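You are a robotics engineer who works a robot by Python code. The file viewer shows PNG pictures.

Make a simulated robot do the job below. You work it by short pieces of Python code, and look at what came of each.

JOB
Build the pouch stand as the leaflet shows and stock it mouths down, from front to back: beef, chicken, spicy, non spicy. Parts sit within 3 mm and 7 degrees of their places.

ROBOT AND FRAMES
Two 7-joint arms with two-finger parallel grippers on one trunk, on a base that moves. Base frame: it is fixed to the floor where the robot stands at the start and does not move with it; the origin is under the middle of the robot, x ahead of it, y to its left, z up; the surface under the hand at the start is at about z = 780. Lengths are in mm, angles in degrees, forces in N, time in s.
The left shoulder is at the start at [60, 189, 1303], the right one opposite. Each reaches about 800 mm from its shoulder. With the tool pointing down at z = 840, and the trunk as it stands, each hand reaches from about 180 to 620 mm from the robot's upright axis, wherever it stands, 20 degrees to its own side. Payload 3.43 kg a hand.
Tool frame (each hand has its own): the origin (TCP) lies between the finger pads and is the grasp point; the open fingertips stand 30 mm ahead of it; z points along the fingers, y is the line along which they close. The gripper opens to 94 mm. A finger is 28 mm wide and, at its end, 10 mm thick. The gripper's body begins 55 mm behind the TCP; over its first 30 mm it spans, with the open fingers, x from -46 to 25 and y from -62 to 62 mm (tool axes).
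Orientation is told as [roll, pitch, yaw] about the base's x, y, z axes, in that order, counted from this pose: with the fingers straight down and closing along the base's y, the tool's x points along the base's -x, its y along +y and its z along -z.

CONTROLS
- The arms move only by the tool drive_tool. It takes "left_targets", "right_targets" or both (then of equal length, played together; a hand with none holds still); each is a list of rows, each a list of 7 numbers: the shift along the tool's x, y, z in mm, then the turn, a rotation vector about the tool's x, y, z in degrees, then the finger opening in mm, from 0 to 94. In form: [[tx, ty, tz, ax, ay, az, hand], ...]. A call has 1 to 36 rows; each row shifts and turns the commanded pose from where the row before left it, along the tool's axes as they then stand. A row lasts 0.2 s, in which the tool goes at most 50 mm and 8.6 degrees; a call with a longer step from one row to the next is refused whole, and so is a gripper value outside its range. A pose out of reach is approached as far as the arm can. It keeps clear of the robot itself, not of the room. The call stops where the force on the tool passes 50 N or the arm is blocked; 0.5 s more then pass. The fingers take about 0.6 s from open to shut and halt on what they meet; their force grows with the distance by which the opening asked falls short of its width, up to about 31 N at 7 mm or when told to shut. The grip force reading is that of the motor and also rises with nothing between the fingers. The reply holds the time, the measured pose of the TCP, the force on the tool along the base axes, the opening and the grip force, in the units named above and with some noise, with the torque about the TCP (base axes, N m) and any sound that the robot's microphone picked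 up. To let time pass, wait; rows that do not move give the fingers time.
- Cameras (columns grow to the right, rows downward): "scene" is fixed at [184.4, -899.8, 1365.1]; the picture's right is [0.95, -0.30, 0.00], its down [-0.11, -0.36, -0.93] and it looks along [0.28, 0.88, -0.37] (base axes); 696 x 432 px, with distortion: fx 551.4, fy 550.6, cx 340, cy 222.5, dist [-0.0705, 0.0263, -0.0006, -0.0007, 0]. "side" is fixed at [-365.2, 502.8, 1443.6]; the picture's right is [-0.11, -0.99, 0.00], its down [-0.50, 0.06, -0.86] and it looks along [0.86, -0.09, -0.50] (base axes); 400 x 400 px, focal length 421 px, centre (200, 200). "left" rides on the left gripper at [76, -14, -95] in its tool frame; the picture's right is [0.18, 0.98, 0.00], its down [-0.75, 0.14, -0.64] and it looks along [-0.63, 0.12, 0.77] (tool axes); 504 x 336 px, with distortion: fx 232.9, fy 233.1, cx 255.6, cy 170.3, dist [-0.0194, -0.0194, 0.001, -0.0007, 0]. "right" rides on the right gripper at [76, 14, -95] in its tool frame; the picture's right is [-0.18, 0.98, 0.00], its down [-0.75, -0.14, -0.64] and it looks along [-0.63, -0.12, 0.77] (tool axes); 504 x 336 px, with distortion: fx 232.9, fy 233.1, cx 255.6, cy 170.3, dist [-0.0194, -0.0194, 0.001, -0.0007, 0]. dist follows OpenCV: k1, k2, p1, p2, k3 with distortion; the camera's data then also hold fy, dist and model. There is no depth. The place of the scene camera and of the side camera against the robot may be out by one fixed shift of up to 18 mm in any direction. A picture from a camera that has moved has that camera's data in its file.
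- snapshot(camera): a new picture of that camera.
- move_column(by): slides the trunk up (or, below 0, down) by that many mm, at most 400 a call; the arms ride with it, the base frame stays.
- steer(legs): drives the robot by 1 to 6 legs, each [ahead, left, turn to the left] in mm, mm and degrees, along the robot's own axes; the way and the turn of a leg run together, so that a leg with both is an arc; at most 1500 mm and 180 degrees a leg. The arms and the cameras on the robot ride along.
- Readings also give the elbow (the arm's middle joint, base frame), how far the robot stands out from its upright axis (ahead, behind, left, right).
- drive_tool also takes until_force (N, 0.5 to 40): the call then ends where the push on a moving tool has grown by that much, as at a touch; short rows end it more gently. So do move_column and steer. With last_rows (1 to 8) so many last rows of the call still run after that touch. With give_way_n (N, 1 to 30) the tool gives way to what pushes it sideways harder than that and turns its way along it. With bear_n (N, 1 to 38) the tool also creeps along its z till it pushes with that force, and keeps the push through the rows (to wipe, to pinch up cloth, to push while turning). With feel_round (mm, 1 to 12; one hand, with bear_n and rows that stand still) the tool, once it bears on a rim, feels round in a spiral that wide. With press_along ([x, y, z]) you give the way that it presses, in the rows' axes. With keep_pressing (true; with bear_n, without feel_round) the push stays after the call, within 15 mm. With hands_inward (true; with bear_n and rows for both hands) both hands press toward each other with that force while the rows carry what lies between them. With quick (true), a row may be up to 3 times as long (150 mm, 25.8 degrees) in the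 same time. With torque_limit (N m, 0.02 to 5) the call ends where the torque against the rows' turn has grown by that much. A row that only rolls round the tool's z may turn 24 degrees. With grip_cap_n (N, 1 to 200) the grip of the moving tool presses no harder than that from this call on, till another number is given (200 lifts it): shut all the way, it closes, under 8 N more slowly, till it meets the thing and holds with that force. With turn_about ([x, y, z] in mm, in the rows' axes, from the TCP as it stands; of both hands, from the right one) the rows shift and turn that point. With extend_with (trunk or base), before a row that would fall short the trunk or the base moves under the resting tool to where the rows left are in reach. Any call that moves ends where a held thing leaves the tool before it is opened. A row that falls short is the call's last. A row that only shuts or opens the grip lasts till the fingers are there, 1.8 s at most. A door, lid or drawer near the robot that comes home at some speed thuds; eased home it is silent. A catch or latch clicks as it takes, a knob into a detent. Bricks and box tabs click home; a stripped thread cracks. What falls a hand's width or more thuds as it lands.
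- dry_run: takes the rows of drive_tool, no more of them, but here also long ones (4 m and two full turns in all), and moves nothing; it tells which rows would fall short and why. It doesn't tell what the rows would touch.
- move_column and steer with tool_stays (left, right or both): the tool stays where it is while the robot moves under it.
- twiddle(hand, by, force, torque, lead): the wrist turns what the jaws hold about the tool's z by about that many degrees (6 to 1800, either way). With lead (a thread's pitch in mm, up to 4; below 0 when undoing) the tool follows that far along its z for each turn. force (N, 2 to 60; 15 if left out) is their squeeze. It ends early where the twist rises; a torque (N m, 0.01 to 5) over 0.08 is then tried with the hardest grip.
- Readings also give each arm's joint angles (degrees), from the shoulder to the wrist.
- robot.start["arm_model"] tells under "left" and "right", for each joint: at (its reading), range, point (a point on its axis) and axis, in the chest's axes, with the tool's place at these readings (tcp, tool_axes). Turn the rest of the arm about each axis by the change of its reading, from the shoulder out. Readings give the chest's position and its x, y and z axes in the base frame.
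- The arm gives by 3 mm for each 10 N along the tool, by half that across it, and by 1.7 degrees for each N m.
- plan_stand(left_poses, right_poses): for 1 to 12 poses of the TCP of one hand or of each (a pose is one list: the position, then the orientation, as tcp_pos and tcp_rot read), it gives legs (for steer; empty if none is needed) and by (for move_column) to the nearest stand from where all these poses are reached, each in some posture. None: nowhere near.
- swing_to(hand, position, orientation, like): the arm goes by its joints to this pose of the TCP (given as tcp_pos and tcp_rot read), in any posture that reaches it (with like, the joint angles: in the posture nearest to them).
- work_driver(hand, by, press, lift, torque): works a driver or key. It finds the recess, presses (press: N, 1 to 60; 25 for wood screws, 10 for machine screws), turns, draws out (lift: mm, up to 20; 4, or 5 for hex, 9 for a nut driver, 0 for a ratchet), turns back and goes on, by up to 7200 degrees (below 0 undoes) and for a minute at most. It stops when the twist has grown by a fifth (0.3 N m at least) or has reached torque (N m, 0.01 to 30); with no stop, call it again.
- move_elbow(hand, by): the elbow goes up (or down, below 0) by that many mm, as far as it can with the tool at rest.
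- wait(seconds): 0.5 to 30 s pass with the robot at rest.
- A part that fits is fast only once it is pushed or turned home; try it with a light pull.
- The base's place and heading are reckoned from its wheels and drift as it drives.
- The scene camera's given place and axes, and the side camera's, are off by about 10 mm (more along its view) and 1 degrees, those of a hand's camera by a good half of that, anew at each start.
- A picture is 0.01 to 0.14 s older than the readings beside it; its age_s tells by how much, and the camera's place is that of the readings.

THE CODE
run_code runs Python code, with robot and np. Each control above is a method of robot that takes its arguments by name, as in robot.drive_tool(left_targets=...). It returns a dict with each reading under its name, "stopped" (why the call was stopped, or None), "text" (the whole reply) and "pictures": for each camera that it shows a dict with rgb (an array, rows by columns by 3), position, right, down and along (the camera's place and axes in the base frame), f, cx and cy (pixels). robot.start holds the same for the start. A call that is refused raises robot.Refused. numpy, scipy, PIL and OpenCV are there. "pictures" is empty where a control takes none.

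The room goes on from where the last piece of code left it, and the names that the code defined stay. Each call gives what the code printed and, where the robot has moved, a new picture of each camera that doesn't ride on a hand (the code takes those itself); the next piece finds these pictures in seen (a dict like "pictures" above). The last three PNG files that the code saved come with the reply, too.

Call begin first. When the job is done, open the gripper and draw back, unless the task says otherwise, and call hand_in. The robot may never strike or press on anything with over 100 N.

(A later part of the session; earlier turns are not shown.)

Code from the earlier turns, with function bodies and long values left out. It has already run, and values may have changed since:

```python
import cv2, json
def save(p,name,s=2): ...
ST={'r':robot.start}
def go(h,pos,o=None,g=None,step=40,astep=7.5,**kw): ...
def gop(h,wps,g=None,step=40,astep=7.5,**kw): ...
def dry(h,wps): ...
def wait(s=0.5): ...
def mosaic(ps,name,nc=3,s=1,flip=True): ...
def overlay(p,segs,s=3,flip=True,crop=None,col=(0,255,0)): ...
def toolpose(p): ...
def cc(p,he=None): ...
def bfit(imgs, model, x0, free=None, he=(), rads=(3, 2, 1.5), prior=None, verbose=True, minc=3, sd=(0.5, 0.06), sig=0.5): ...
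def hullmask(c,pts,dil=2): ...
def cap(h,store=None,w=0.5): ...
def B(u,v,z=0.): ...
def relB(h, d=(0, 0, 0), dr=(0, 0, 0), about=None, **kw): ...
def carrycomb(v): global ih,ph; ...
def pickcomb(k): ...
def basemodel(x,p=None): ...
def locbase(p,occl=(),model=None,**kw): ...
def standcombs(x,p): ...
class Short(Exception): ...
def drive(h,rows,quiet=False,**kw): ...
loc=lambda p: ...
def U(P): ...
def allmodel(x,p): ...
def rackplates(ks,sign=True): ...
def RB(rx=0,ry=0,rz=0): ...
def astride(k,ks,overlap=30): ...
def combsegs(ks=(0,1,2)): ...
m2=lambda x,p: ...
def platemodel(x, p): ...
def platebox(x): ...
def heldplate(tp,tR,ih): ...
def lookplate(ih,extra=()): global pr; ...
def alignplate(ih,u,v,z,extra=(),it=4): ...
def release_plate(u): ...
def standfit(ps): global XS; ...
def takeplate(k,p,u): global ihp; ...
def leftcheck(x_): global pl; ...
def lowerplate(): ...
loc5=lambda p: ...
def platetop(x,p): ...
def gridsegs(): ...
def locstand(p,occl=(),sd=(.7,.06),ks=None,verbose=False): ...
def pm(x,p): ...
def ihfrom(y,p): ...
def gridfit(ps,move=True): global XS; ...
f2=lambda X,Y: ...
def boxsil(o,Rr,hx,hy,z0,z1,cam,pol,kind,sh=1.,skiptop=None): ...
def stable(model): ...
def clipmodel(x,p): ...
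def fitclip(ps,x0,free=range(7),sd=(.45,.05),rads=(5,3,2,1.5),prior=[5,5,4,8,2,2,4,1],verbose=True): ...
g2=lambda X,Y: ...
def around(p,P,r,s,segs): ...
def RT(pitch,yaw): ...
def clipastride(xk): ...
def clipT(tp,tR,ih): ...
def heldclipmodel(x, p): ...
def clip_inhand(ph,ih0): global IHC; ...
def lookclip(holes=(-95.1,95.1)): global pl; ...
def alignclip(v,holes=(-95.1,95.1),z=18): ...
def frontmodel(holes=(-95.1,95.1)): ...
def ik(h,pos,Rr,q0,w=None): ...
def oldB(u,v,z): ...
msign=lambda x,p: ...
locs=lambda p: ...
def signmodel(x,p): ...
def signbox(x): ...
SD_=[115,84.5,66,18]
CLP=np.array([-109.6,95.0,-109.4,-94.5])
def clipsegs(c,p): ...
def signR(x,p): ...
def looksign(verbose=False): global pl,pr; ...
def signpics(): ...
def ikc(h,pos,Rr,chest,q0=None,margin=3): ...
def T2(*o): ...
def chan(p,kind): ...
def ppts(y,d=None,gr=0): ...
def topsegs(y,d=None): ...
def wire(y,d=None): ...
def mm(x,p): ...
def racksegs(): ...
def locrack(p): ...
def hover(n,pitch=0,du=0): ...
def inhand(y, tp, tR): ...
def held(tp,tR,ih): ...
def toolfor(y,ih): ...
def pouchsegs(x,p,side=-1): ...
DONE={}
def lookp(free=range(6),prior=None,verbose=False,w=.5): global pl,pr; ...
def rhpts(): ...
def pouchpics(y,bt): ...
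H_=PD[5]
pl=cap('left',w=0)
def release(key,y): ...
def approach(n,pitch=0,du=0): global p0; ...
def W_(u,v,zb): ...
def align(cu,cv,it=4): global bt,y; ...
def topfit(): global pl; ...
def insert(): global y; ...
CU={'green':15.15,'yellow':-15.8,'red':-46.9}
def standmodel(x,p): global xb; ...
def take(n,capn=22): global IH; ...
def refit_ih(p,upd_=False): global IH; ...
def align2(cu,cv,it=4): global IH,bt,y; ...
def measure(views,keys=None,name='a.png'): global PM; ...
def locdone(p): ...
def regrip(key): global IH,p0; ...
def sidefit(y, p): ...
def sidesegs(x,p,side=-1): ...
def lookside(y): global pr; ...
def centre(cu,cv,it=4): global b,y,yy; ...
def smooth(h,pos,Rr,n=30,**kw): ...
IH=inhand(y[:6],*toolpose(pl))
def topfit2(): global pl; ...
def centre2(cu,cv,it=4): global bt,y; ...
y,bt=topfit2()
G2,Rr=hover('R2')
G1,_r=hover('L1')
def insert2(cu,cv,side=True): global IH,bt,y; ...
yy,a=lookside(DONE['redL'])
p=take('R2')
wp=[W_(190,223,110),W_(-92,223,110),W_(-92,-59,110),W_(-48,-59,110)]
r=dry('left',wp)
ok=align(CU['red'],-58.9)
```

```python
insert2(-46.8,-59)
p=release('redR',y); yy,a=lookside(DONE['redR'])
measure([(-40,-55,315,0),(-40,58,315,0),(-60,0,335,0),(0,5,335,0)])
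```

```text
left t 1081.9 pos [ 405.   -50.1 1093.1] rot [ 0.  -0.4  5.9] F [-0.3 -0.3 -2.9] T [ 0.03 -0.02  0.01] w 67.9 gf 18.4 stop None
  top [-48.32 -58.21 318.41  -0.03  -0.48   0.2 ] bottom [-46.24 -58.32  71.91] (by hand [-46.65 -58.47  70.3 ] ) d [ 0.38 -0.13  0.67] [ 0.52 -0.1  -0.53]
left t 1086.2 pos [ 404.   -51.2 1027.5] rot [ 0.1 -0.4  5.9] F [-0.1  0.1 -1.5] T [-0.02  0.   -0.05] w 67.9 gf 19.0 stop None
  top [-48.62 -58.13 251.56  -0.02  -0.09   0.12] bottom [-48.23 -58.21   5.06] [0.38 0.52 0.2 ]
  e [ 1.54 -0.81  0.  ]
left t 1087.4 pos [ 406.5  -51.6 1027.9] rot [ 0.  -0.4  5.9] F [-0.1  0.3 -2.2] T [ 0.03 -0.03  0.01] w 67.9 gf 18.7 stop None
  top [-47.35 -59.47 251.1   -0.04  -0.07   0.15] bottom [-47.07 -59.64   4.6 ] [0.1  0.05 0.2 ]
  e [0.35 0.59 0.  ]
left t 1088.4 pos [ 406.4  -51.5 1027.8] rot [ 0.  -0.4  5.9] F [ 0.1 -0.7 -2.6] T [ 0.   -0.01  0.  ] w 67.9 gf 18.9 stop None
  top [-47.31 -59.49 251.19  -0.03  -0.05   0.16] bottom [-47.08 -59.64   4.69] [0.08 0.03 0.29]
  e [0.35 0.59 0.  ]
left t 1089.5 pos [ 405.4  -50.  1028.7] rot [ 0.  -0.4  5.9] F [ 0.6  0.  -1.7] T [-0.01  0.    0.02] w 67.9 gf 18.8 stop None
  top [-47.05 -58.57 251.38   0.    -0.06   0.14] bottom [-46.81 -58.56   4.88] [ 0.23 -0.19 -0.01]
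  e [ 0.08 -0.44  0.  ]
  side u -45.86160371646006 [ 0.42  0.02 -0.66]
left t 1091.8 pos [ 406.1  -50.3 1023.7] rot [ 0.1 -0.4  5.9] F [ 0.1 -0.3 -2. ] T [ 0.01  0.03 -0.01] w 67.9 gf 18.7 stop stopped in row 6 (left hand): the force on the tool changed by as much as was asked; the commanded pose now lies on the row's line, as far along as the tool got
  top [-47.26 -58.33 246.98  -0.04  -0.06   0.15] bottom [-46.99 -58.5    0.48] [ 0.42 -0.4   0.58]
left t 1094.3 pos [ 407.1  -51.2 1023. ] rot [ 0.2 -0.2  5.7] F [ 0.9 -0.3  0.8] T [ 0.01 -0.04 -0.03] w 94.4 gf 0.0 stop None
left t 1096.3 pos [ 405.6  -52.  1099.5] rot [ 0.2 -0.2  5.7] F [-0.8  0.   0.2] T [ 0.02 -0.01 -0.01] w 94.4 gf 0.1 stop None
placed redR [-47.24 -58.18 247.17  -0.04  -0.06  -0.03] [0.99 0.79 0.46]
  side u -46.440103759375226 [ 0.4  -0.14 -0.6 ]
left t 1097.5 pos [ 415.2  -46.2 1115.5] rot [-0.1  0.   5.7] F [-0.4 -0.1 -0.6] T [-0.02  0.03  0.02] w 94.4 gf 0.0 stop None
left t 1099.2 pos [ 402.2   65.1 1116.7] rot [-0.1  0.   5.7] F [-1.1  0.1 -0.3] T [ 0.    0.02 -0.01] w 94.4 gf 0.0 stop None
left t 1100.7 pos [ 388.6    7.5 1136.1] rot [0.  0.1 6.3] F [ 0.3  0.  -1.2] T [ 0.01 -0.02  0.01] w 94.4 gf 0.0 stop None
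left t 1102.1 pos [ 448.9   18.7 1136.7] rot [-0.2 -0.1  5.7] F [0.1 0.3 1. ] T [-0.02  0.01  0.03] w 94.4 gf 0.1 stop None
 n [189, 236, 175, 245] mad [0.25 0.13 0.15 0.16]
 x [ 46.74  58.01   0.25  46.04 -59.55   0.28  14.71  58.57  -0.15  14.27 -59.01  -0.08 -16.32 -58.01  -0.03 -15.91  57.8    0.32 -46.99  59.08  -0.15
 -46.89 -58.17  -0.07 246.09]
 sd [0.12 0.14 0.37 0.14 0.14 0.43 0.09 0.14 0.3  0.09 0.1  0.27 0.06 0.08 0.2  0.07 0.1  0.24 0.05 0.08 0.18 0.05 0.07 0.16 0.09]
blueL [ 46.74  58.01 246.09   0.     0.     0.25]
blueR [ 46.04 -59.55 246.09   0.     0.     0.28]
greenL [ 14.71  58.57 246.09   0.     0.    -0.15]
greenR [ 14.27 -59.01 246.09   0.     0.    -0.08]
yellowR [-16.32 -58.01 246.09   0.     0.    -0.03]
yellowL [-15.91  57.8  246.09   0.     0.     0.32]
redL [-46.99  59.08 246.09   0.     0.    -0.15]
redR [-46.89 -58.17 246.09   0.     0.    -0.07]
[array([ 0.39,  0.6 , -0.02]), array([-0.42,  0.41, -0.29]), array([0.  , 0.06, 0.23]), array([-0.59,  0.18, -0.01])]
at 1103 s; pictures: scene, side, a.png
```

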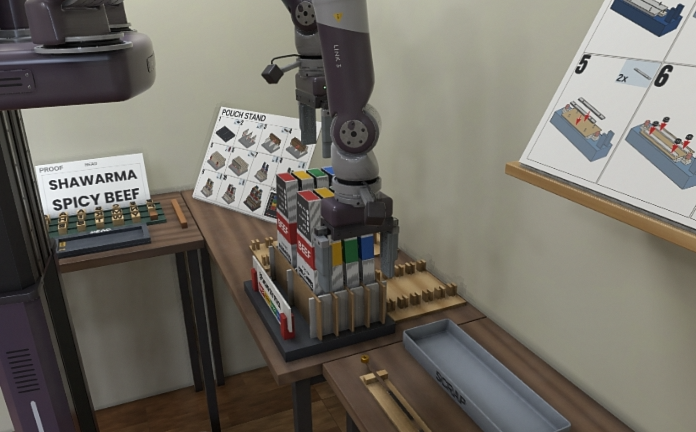

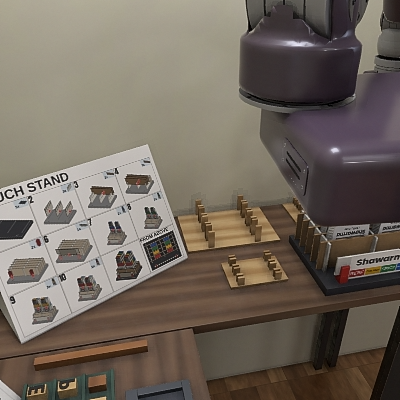

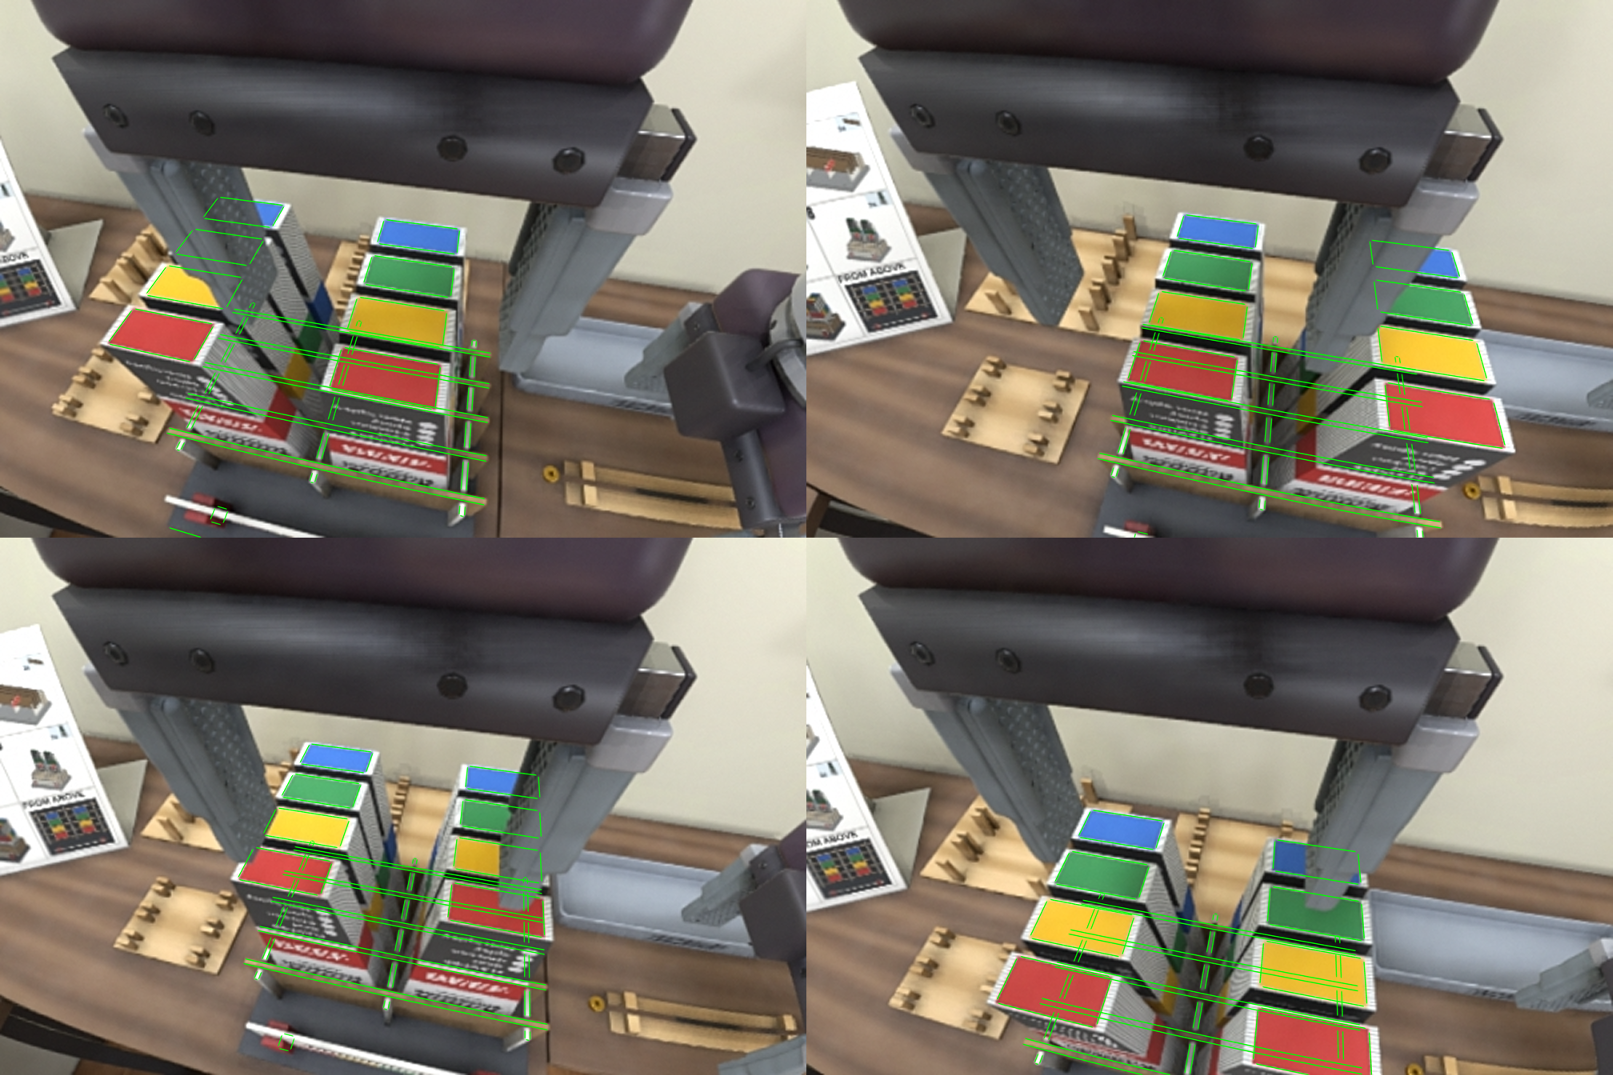

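```python
FV=[cap('right',w=0)]
go('right',B(-120,-230,230),RB(0,0,50)); cap('right',FV)
gop('left',[(B(-150,20,330),RT(0,0)),(B(-150,20,220),RT(0,0))]); cap('left',FV)
go('left',B(-130,190,200),RT(0,-45)); cap('left',FV)
for p in FV:
    p['m0']=p['mask']
    for z in DONE.values(): p['mask']=p['mask']|hullmask(cc(p),[q for q in ppts(z,gr=1.5) if U(q)[2]>70],1)
x,mm=gridfit(FV)
for p in FV: p['mask']=p['m0']
ys=bfit(FV[1:],signmodel,np.r_[-109.6,0,1,0,0,0,SD_],free=range(6),sd=(.01,.001),prior=[1.5,1.5,1.5,.5,1,.5]+[1]*4,rads=(3,2,1.5),minc=6)
mosaic(FV,'a.png',2,1.6)
mosaic([overlay(p,signmodel(ys,p)+clipsegs(CLP,p)+gridsegs()[:-9],2) for p in FV],'b.png',2,.8)
```

```text
right t 1104.1 pos [ 351.8 -227.3 1032.2] rot [-0.3  0.1 55.7] F [-0.9 -0.8 -0.2] T [0.   0.03 0.  ] w 93.9 gf 0.0 stop None
left t 1107.0 pos [ 299.6   15.7 1022.8] rot [ 0.  -0.1  6.4] F [ 0.3 -0.5 -0.1] T [-0.01  0.03  0.02] w 94.4 gf 0.1 stop None
left t 1109.4 pos [298.5 187.1 999.6] rot [ -0.4   0.4 -39.3] F [0.1 0.1 0.5] T [-0.01 -0.03  0.  ] w 94.4 gf 0.1 stop None
 n [87, 89, 103, 79] mad [0.46 0.37 0.28 0.39]
 x [ 447.29   12.32  801.06    5.95   -0.02  117.1     0.06   -0.37   -0.13 -117.56   80.56   62.34    0.     81.35   31.45    0.08   81.03    0.06
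    0.31   80.63  -30.37   -0.25   80.38  -61.87   -0.6    80.13]
 sd [0.37 0.53 0.26 0.07 0.27 0.49 0.27 0.47 0.27 0.5  0.25 0.71 1.   0.95 0.59 0.87 0.79 0.52 0.74 0.79 0.39 0.58 0.59 0.3  0.64 0.51]
[-1.12  0.29  0.18  0.04]
[  -0.02  117.1     0.06   -0.37   -0.13 -117.56   80.56]
[[ 62.34   0.    81.35]
 [ 31.45   0.08  81.03]
 [  0.06   0.31  80.63]
 [-30.37  -0.25  80.38]
 [-61.87  -0.6   80.13]]
 n [13, 82, 16] mad [0.29 0.11 0.12]
 x [-110.16    0.55    2.09   -0.04    0.28   -0.18  115.     84.5    66.     18.  ]
 sd [0.19 0.26 0.48 0.24 0.14 0.09]
at 1110 s; pictures: scene, side, a.png, b.png
```

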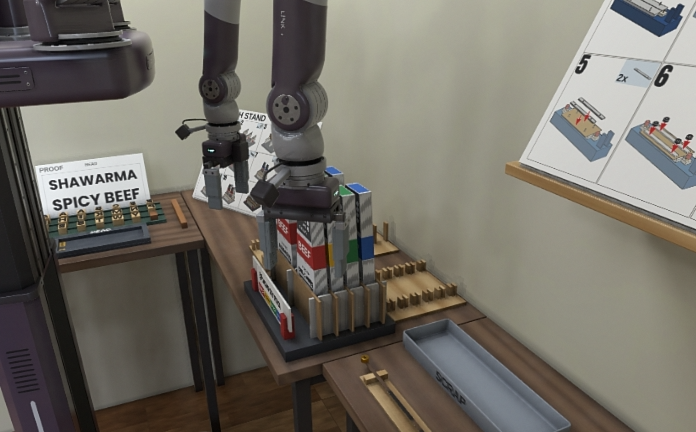

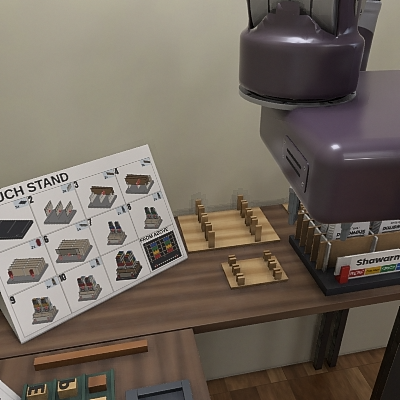

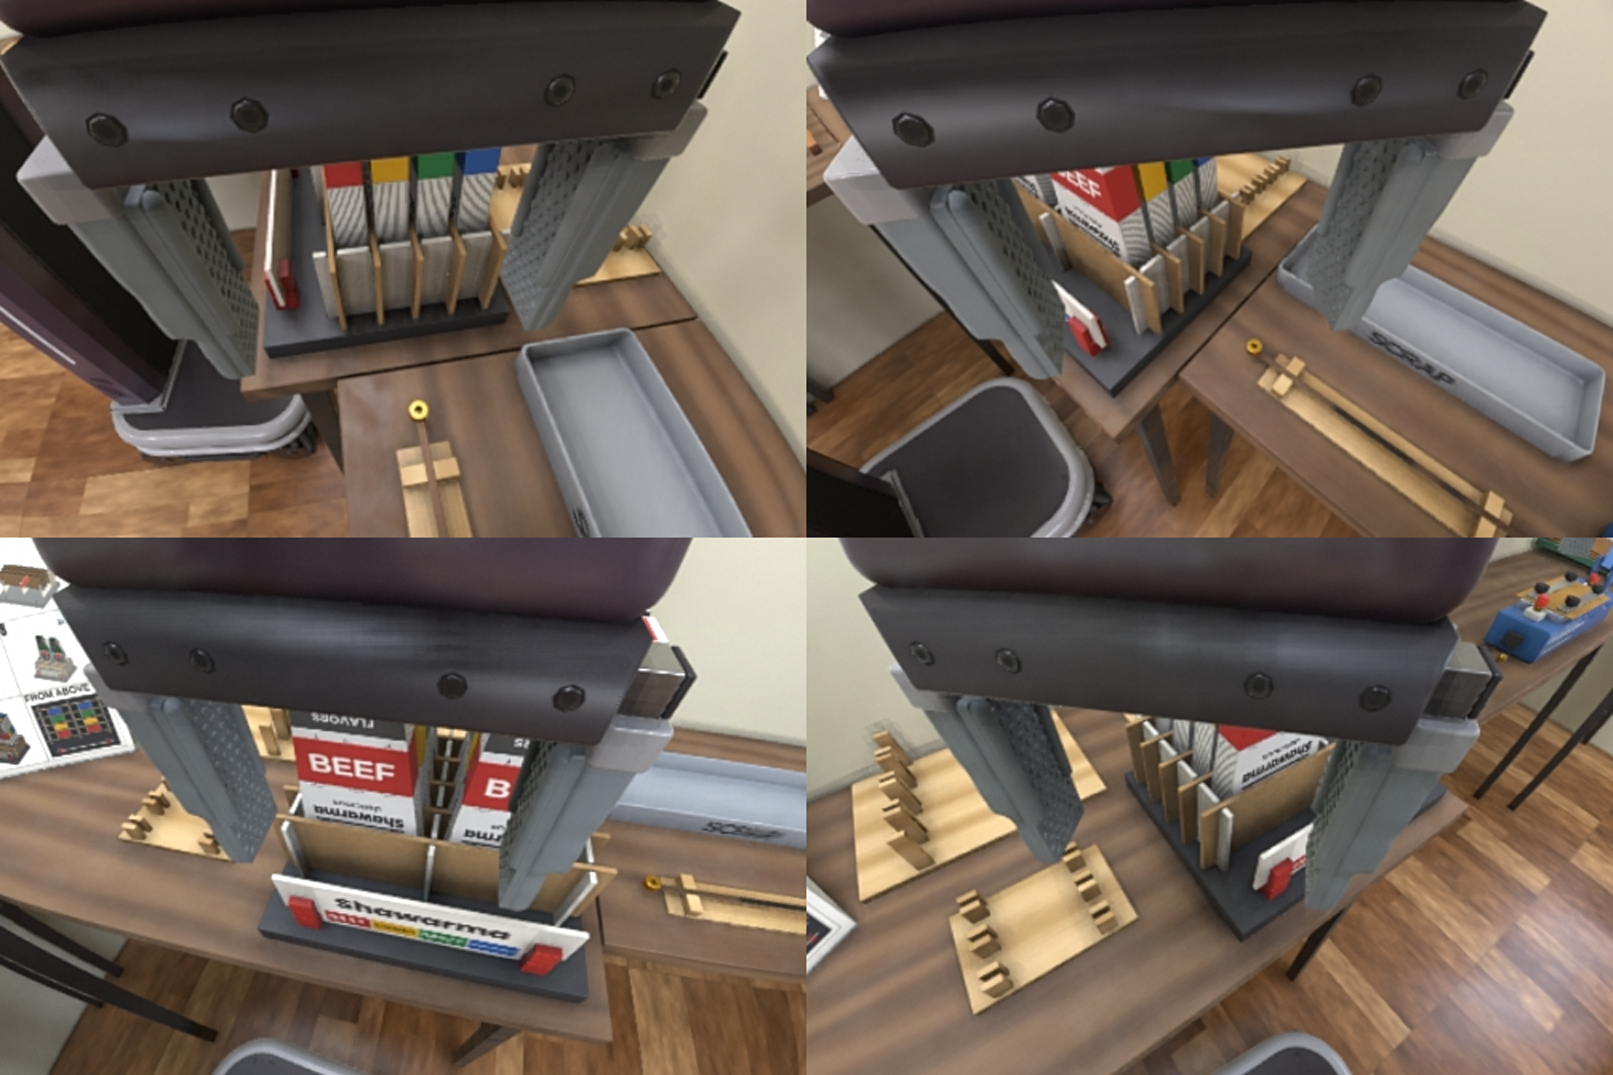

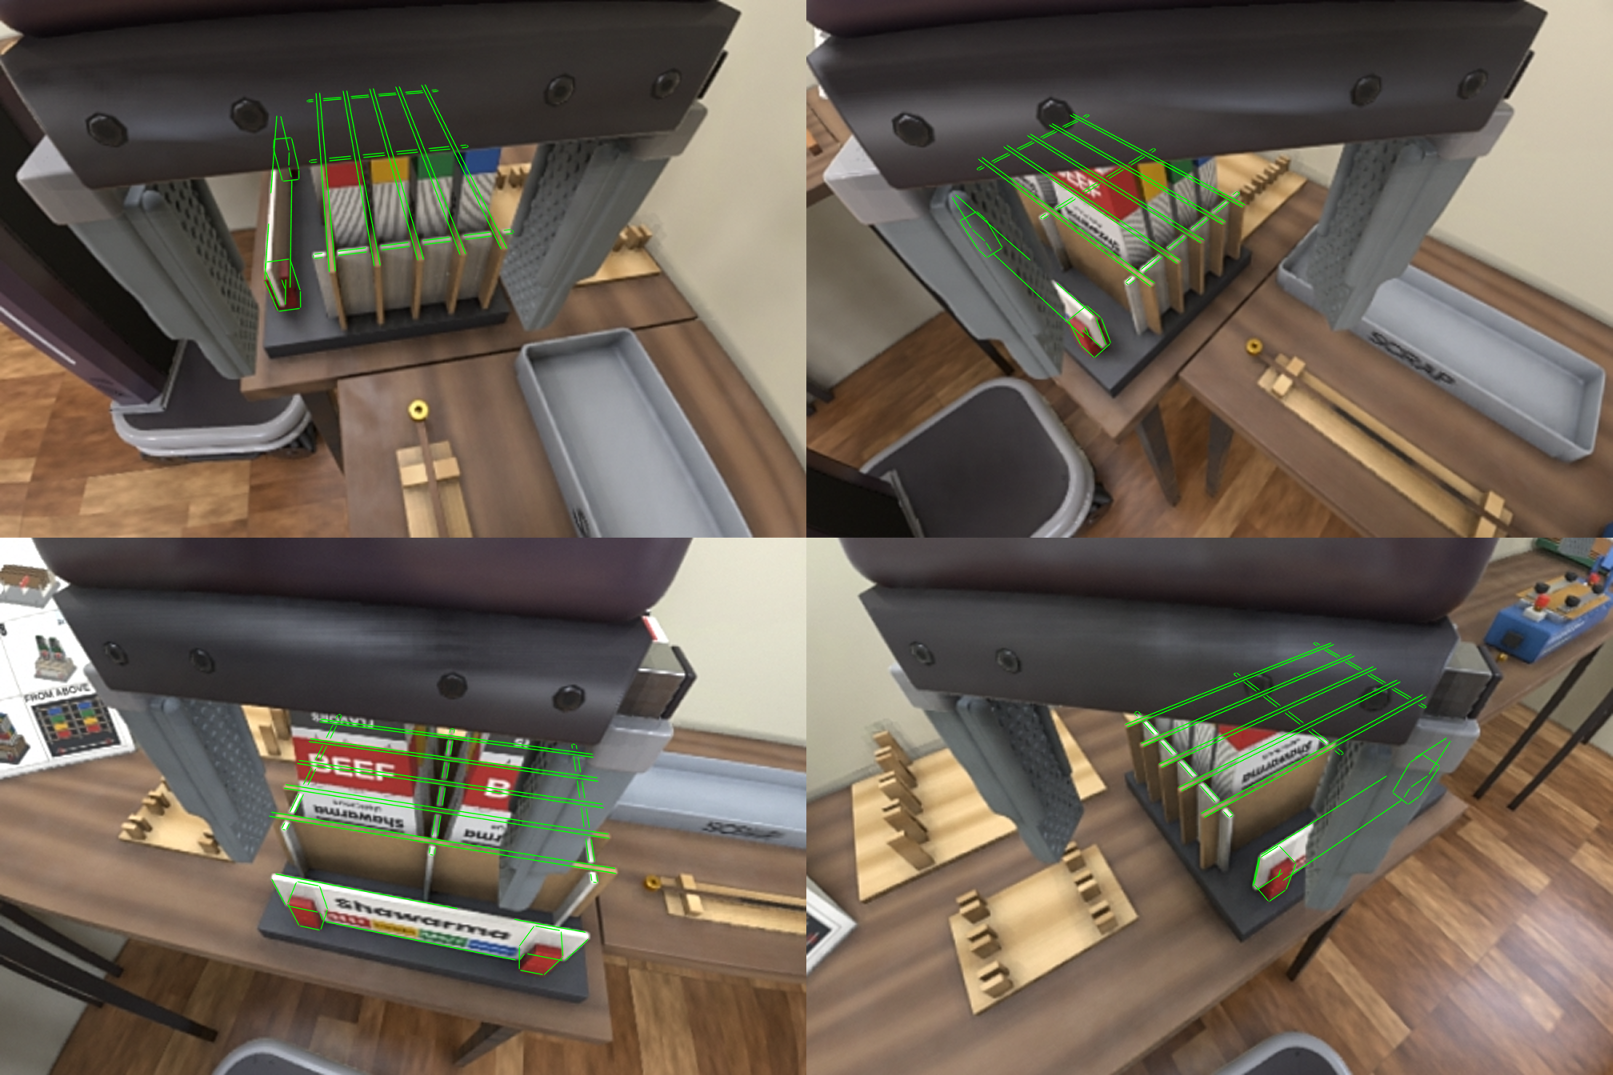

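```python
wl=[(B(-130,210,340),RT(0,-30)),(B(-110,290,370),RT(0,0))]; wr=[(B(-120,-300,340),RB(0,0,20))]
a=dry('left',wl); b=dry('right',wr)
gop('left',wl,g=94); gop('right',wr,g=94)
wait(3)
sc=robot.snapshot(camera='scene')['pictures']['scene']; sd_=robot.snapshot(camera='side')['pictures']['side']
s0=robot.start['pictures']
save(np.vstack([s0['scene']['rgb'],sc['rgb']]),'a.png',1.5); save(np.hstack([s0['side']['rgb'],sd_['rgb']]),'b.png',2)
save(sc['rgb'][140:380,220:440],'c.png',4)
print(ST['r']['left_gripper_width'],ST['r']['right_gripper_width'])
```

```text
every row is in reach
every row is in reach
left t 1112.5 pos [ 307.7  289.2 1172.2] rot [ 0.  -0.5  5.9] F [-0.2 -0.4 -0.3] T [-0.02  0.   -0.01] w 94.4 gf 0.1 stop None
right t 1114.5 pos [ 358.  -297.7 1139.3] rot [ 0.1 -0.2 25.7] F [ 0.1 -0.2  0.1] T [-0.01  0.01  0.02] w 93.9 gf 0.0 stop None
94.4 93.9
at 1117 s; pictures: scene, side, a.png, b.png, c.png
```

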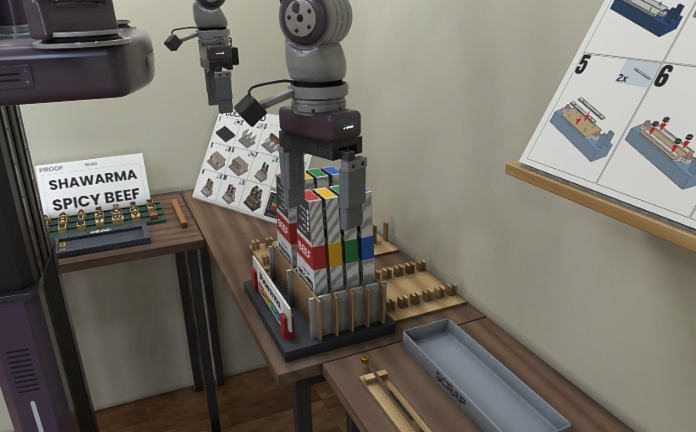

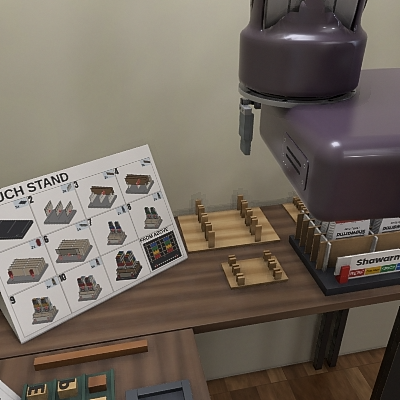

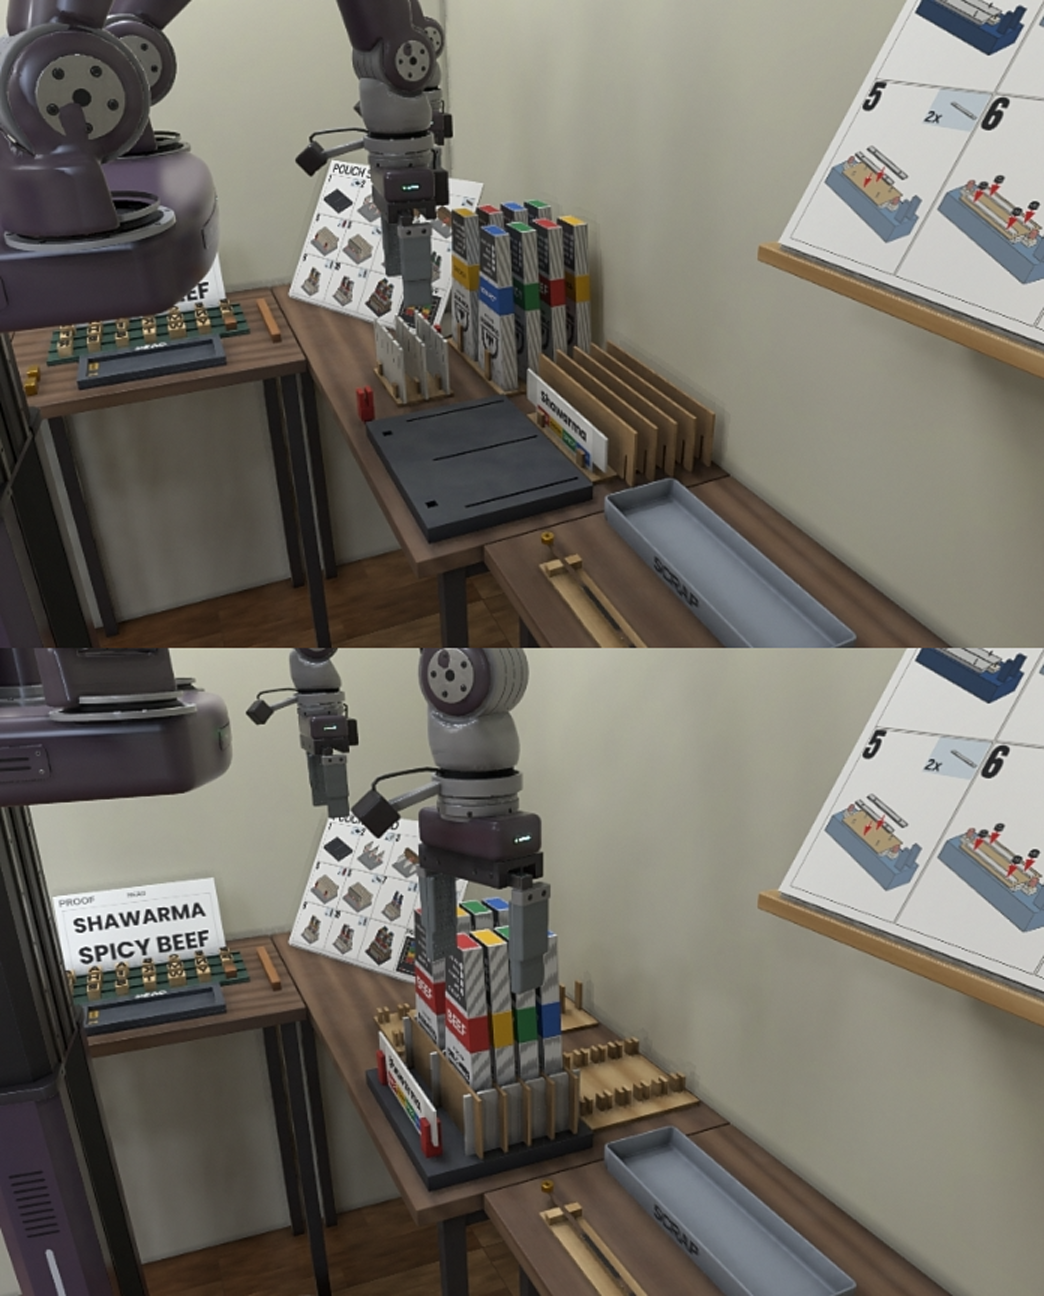

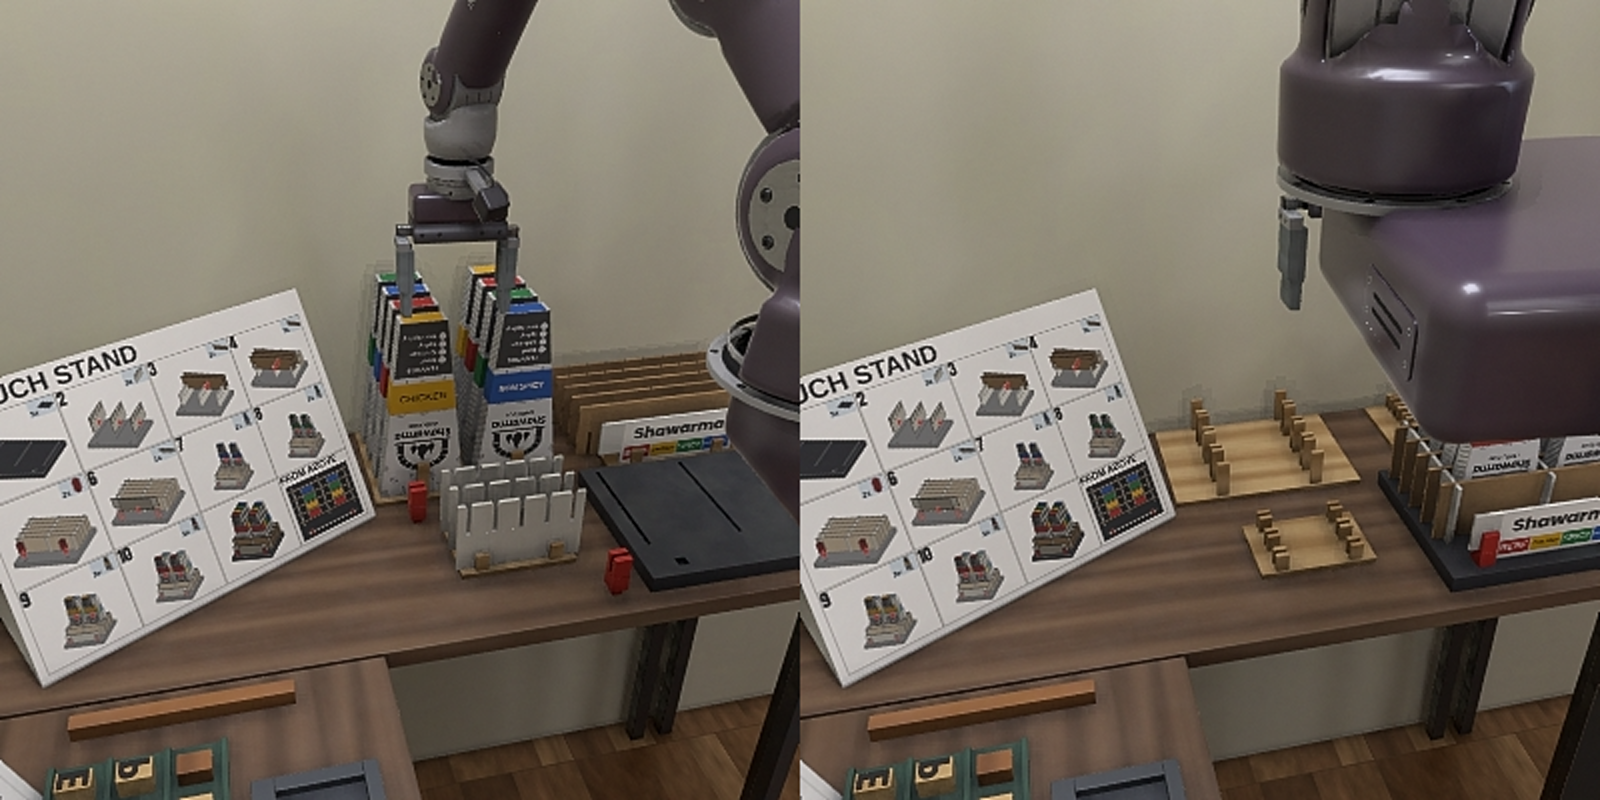

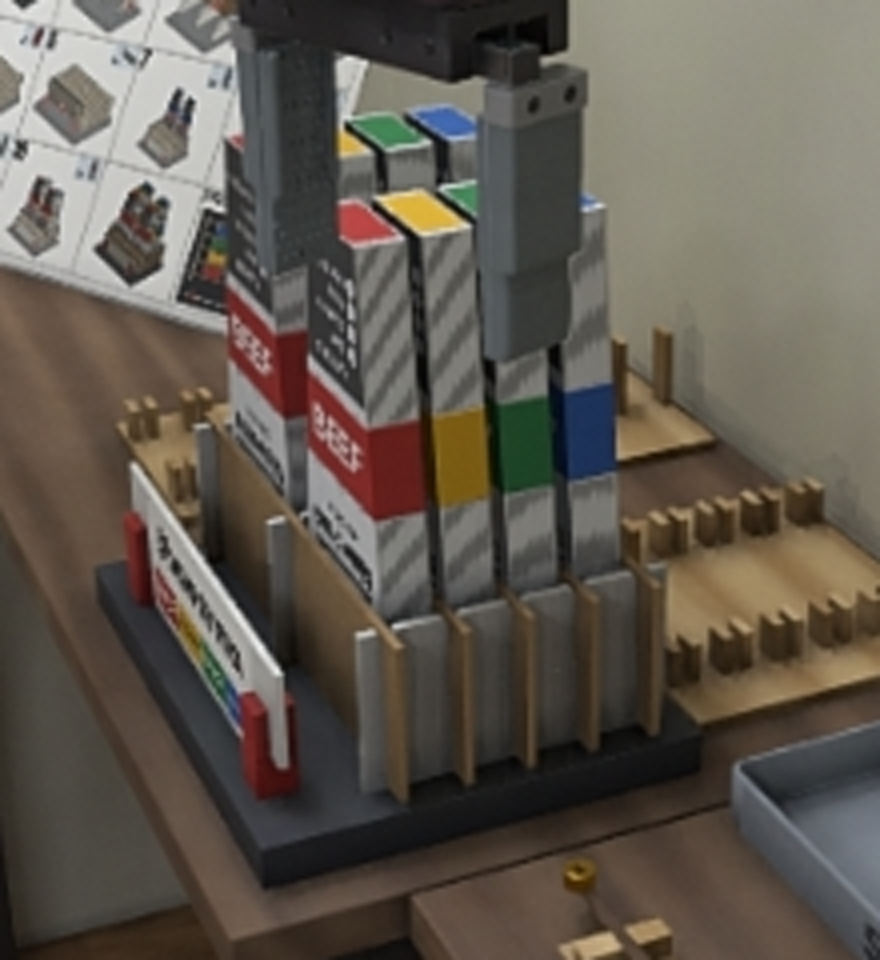

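Request:
hand_in()

```text
Handed in.
```

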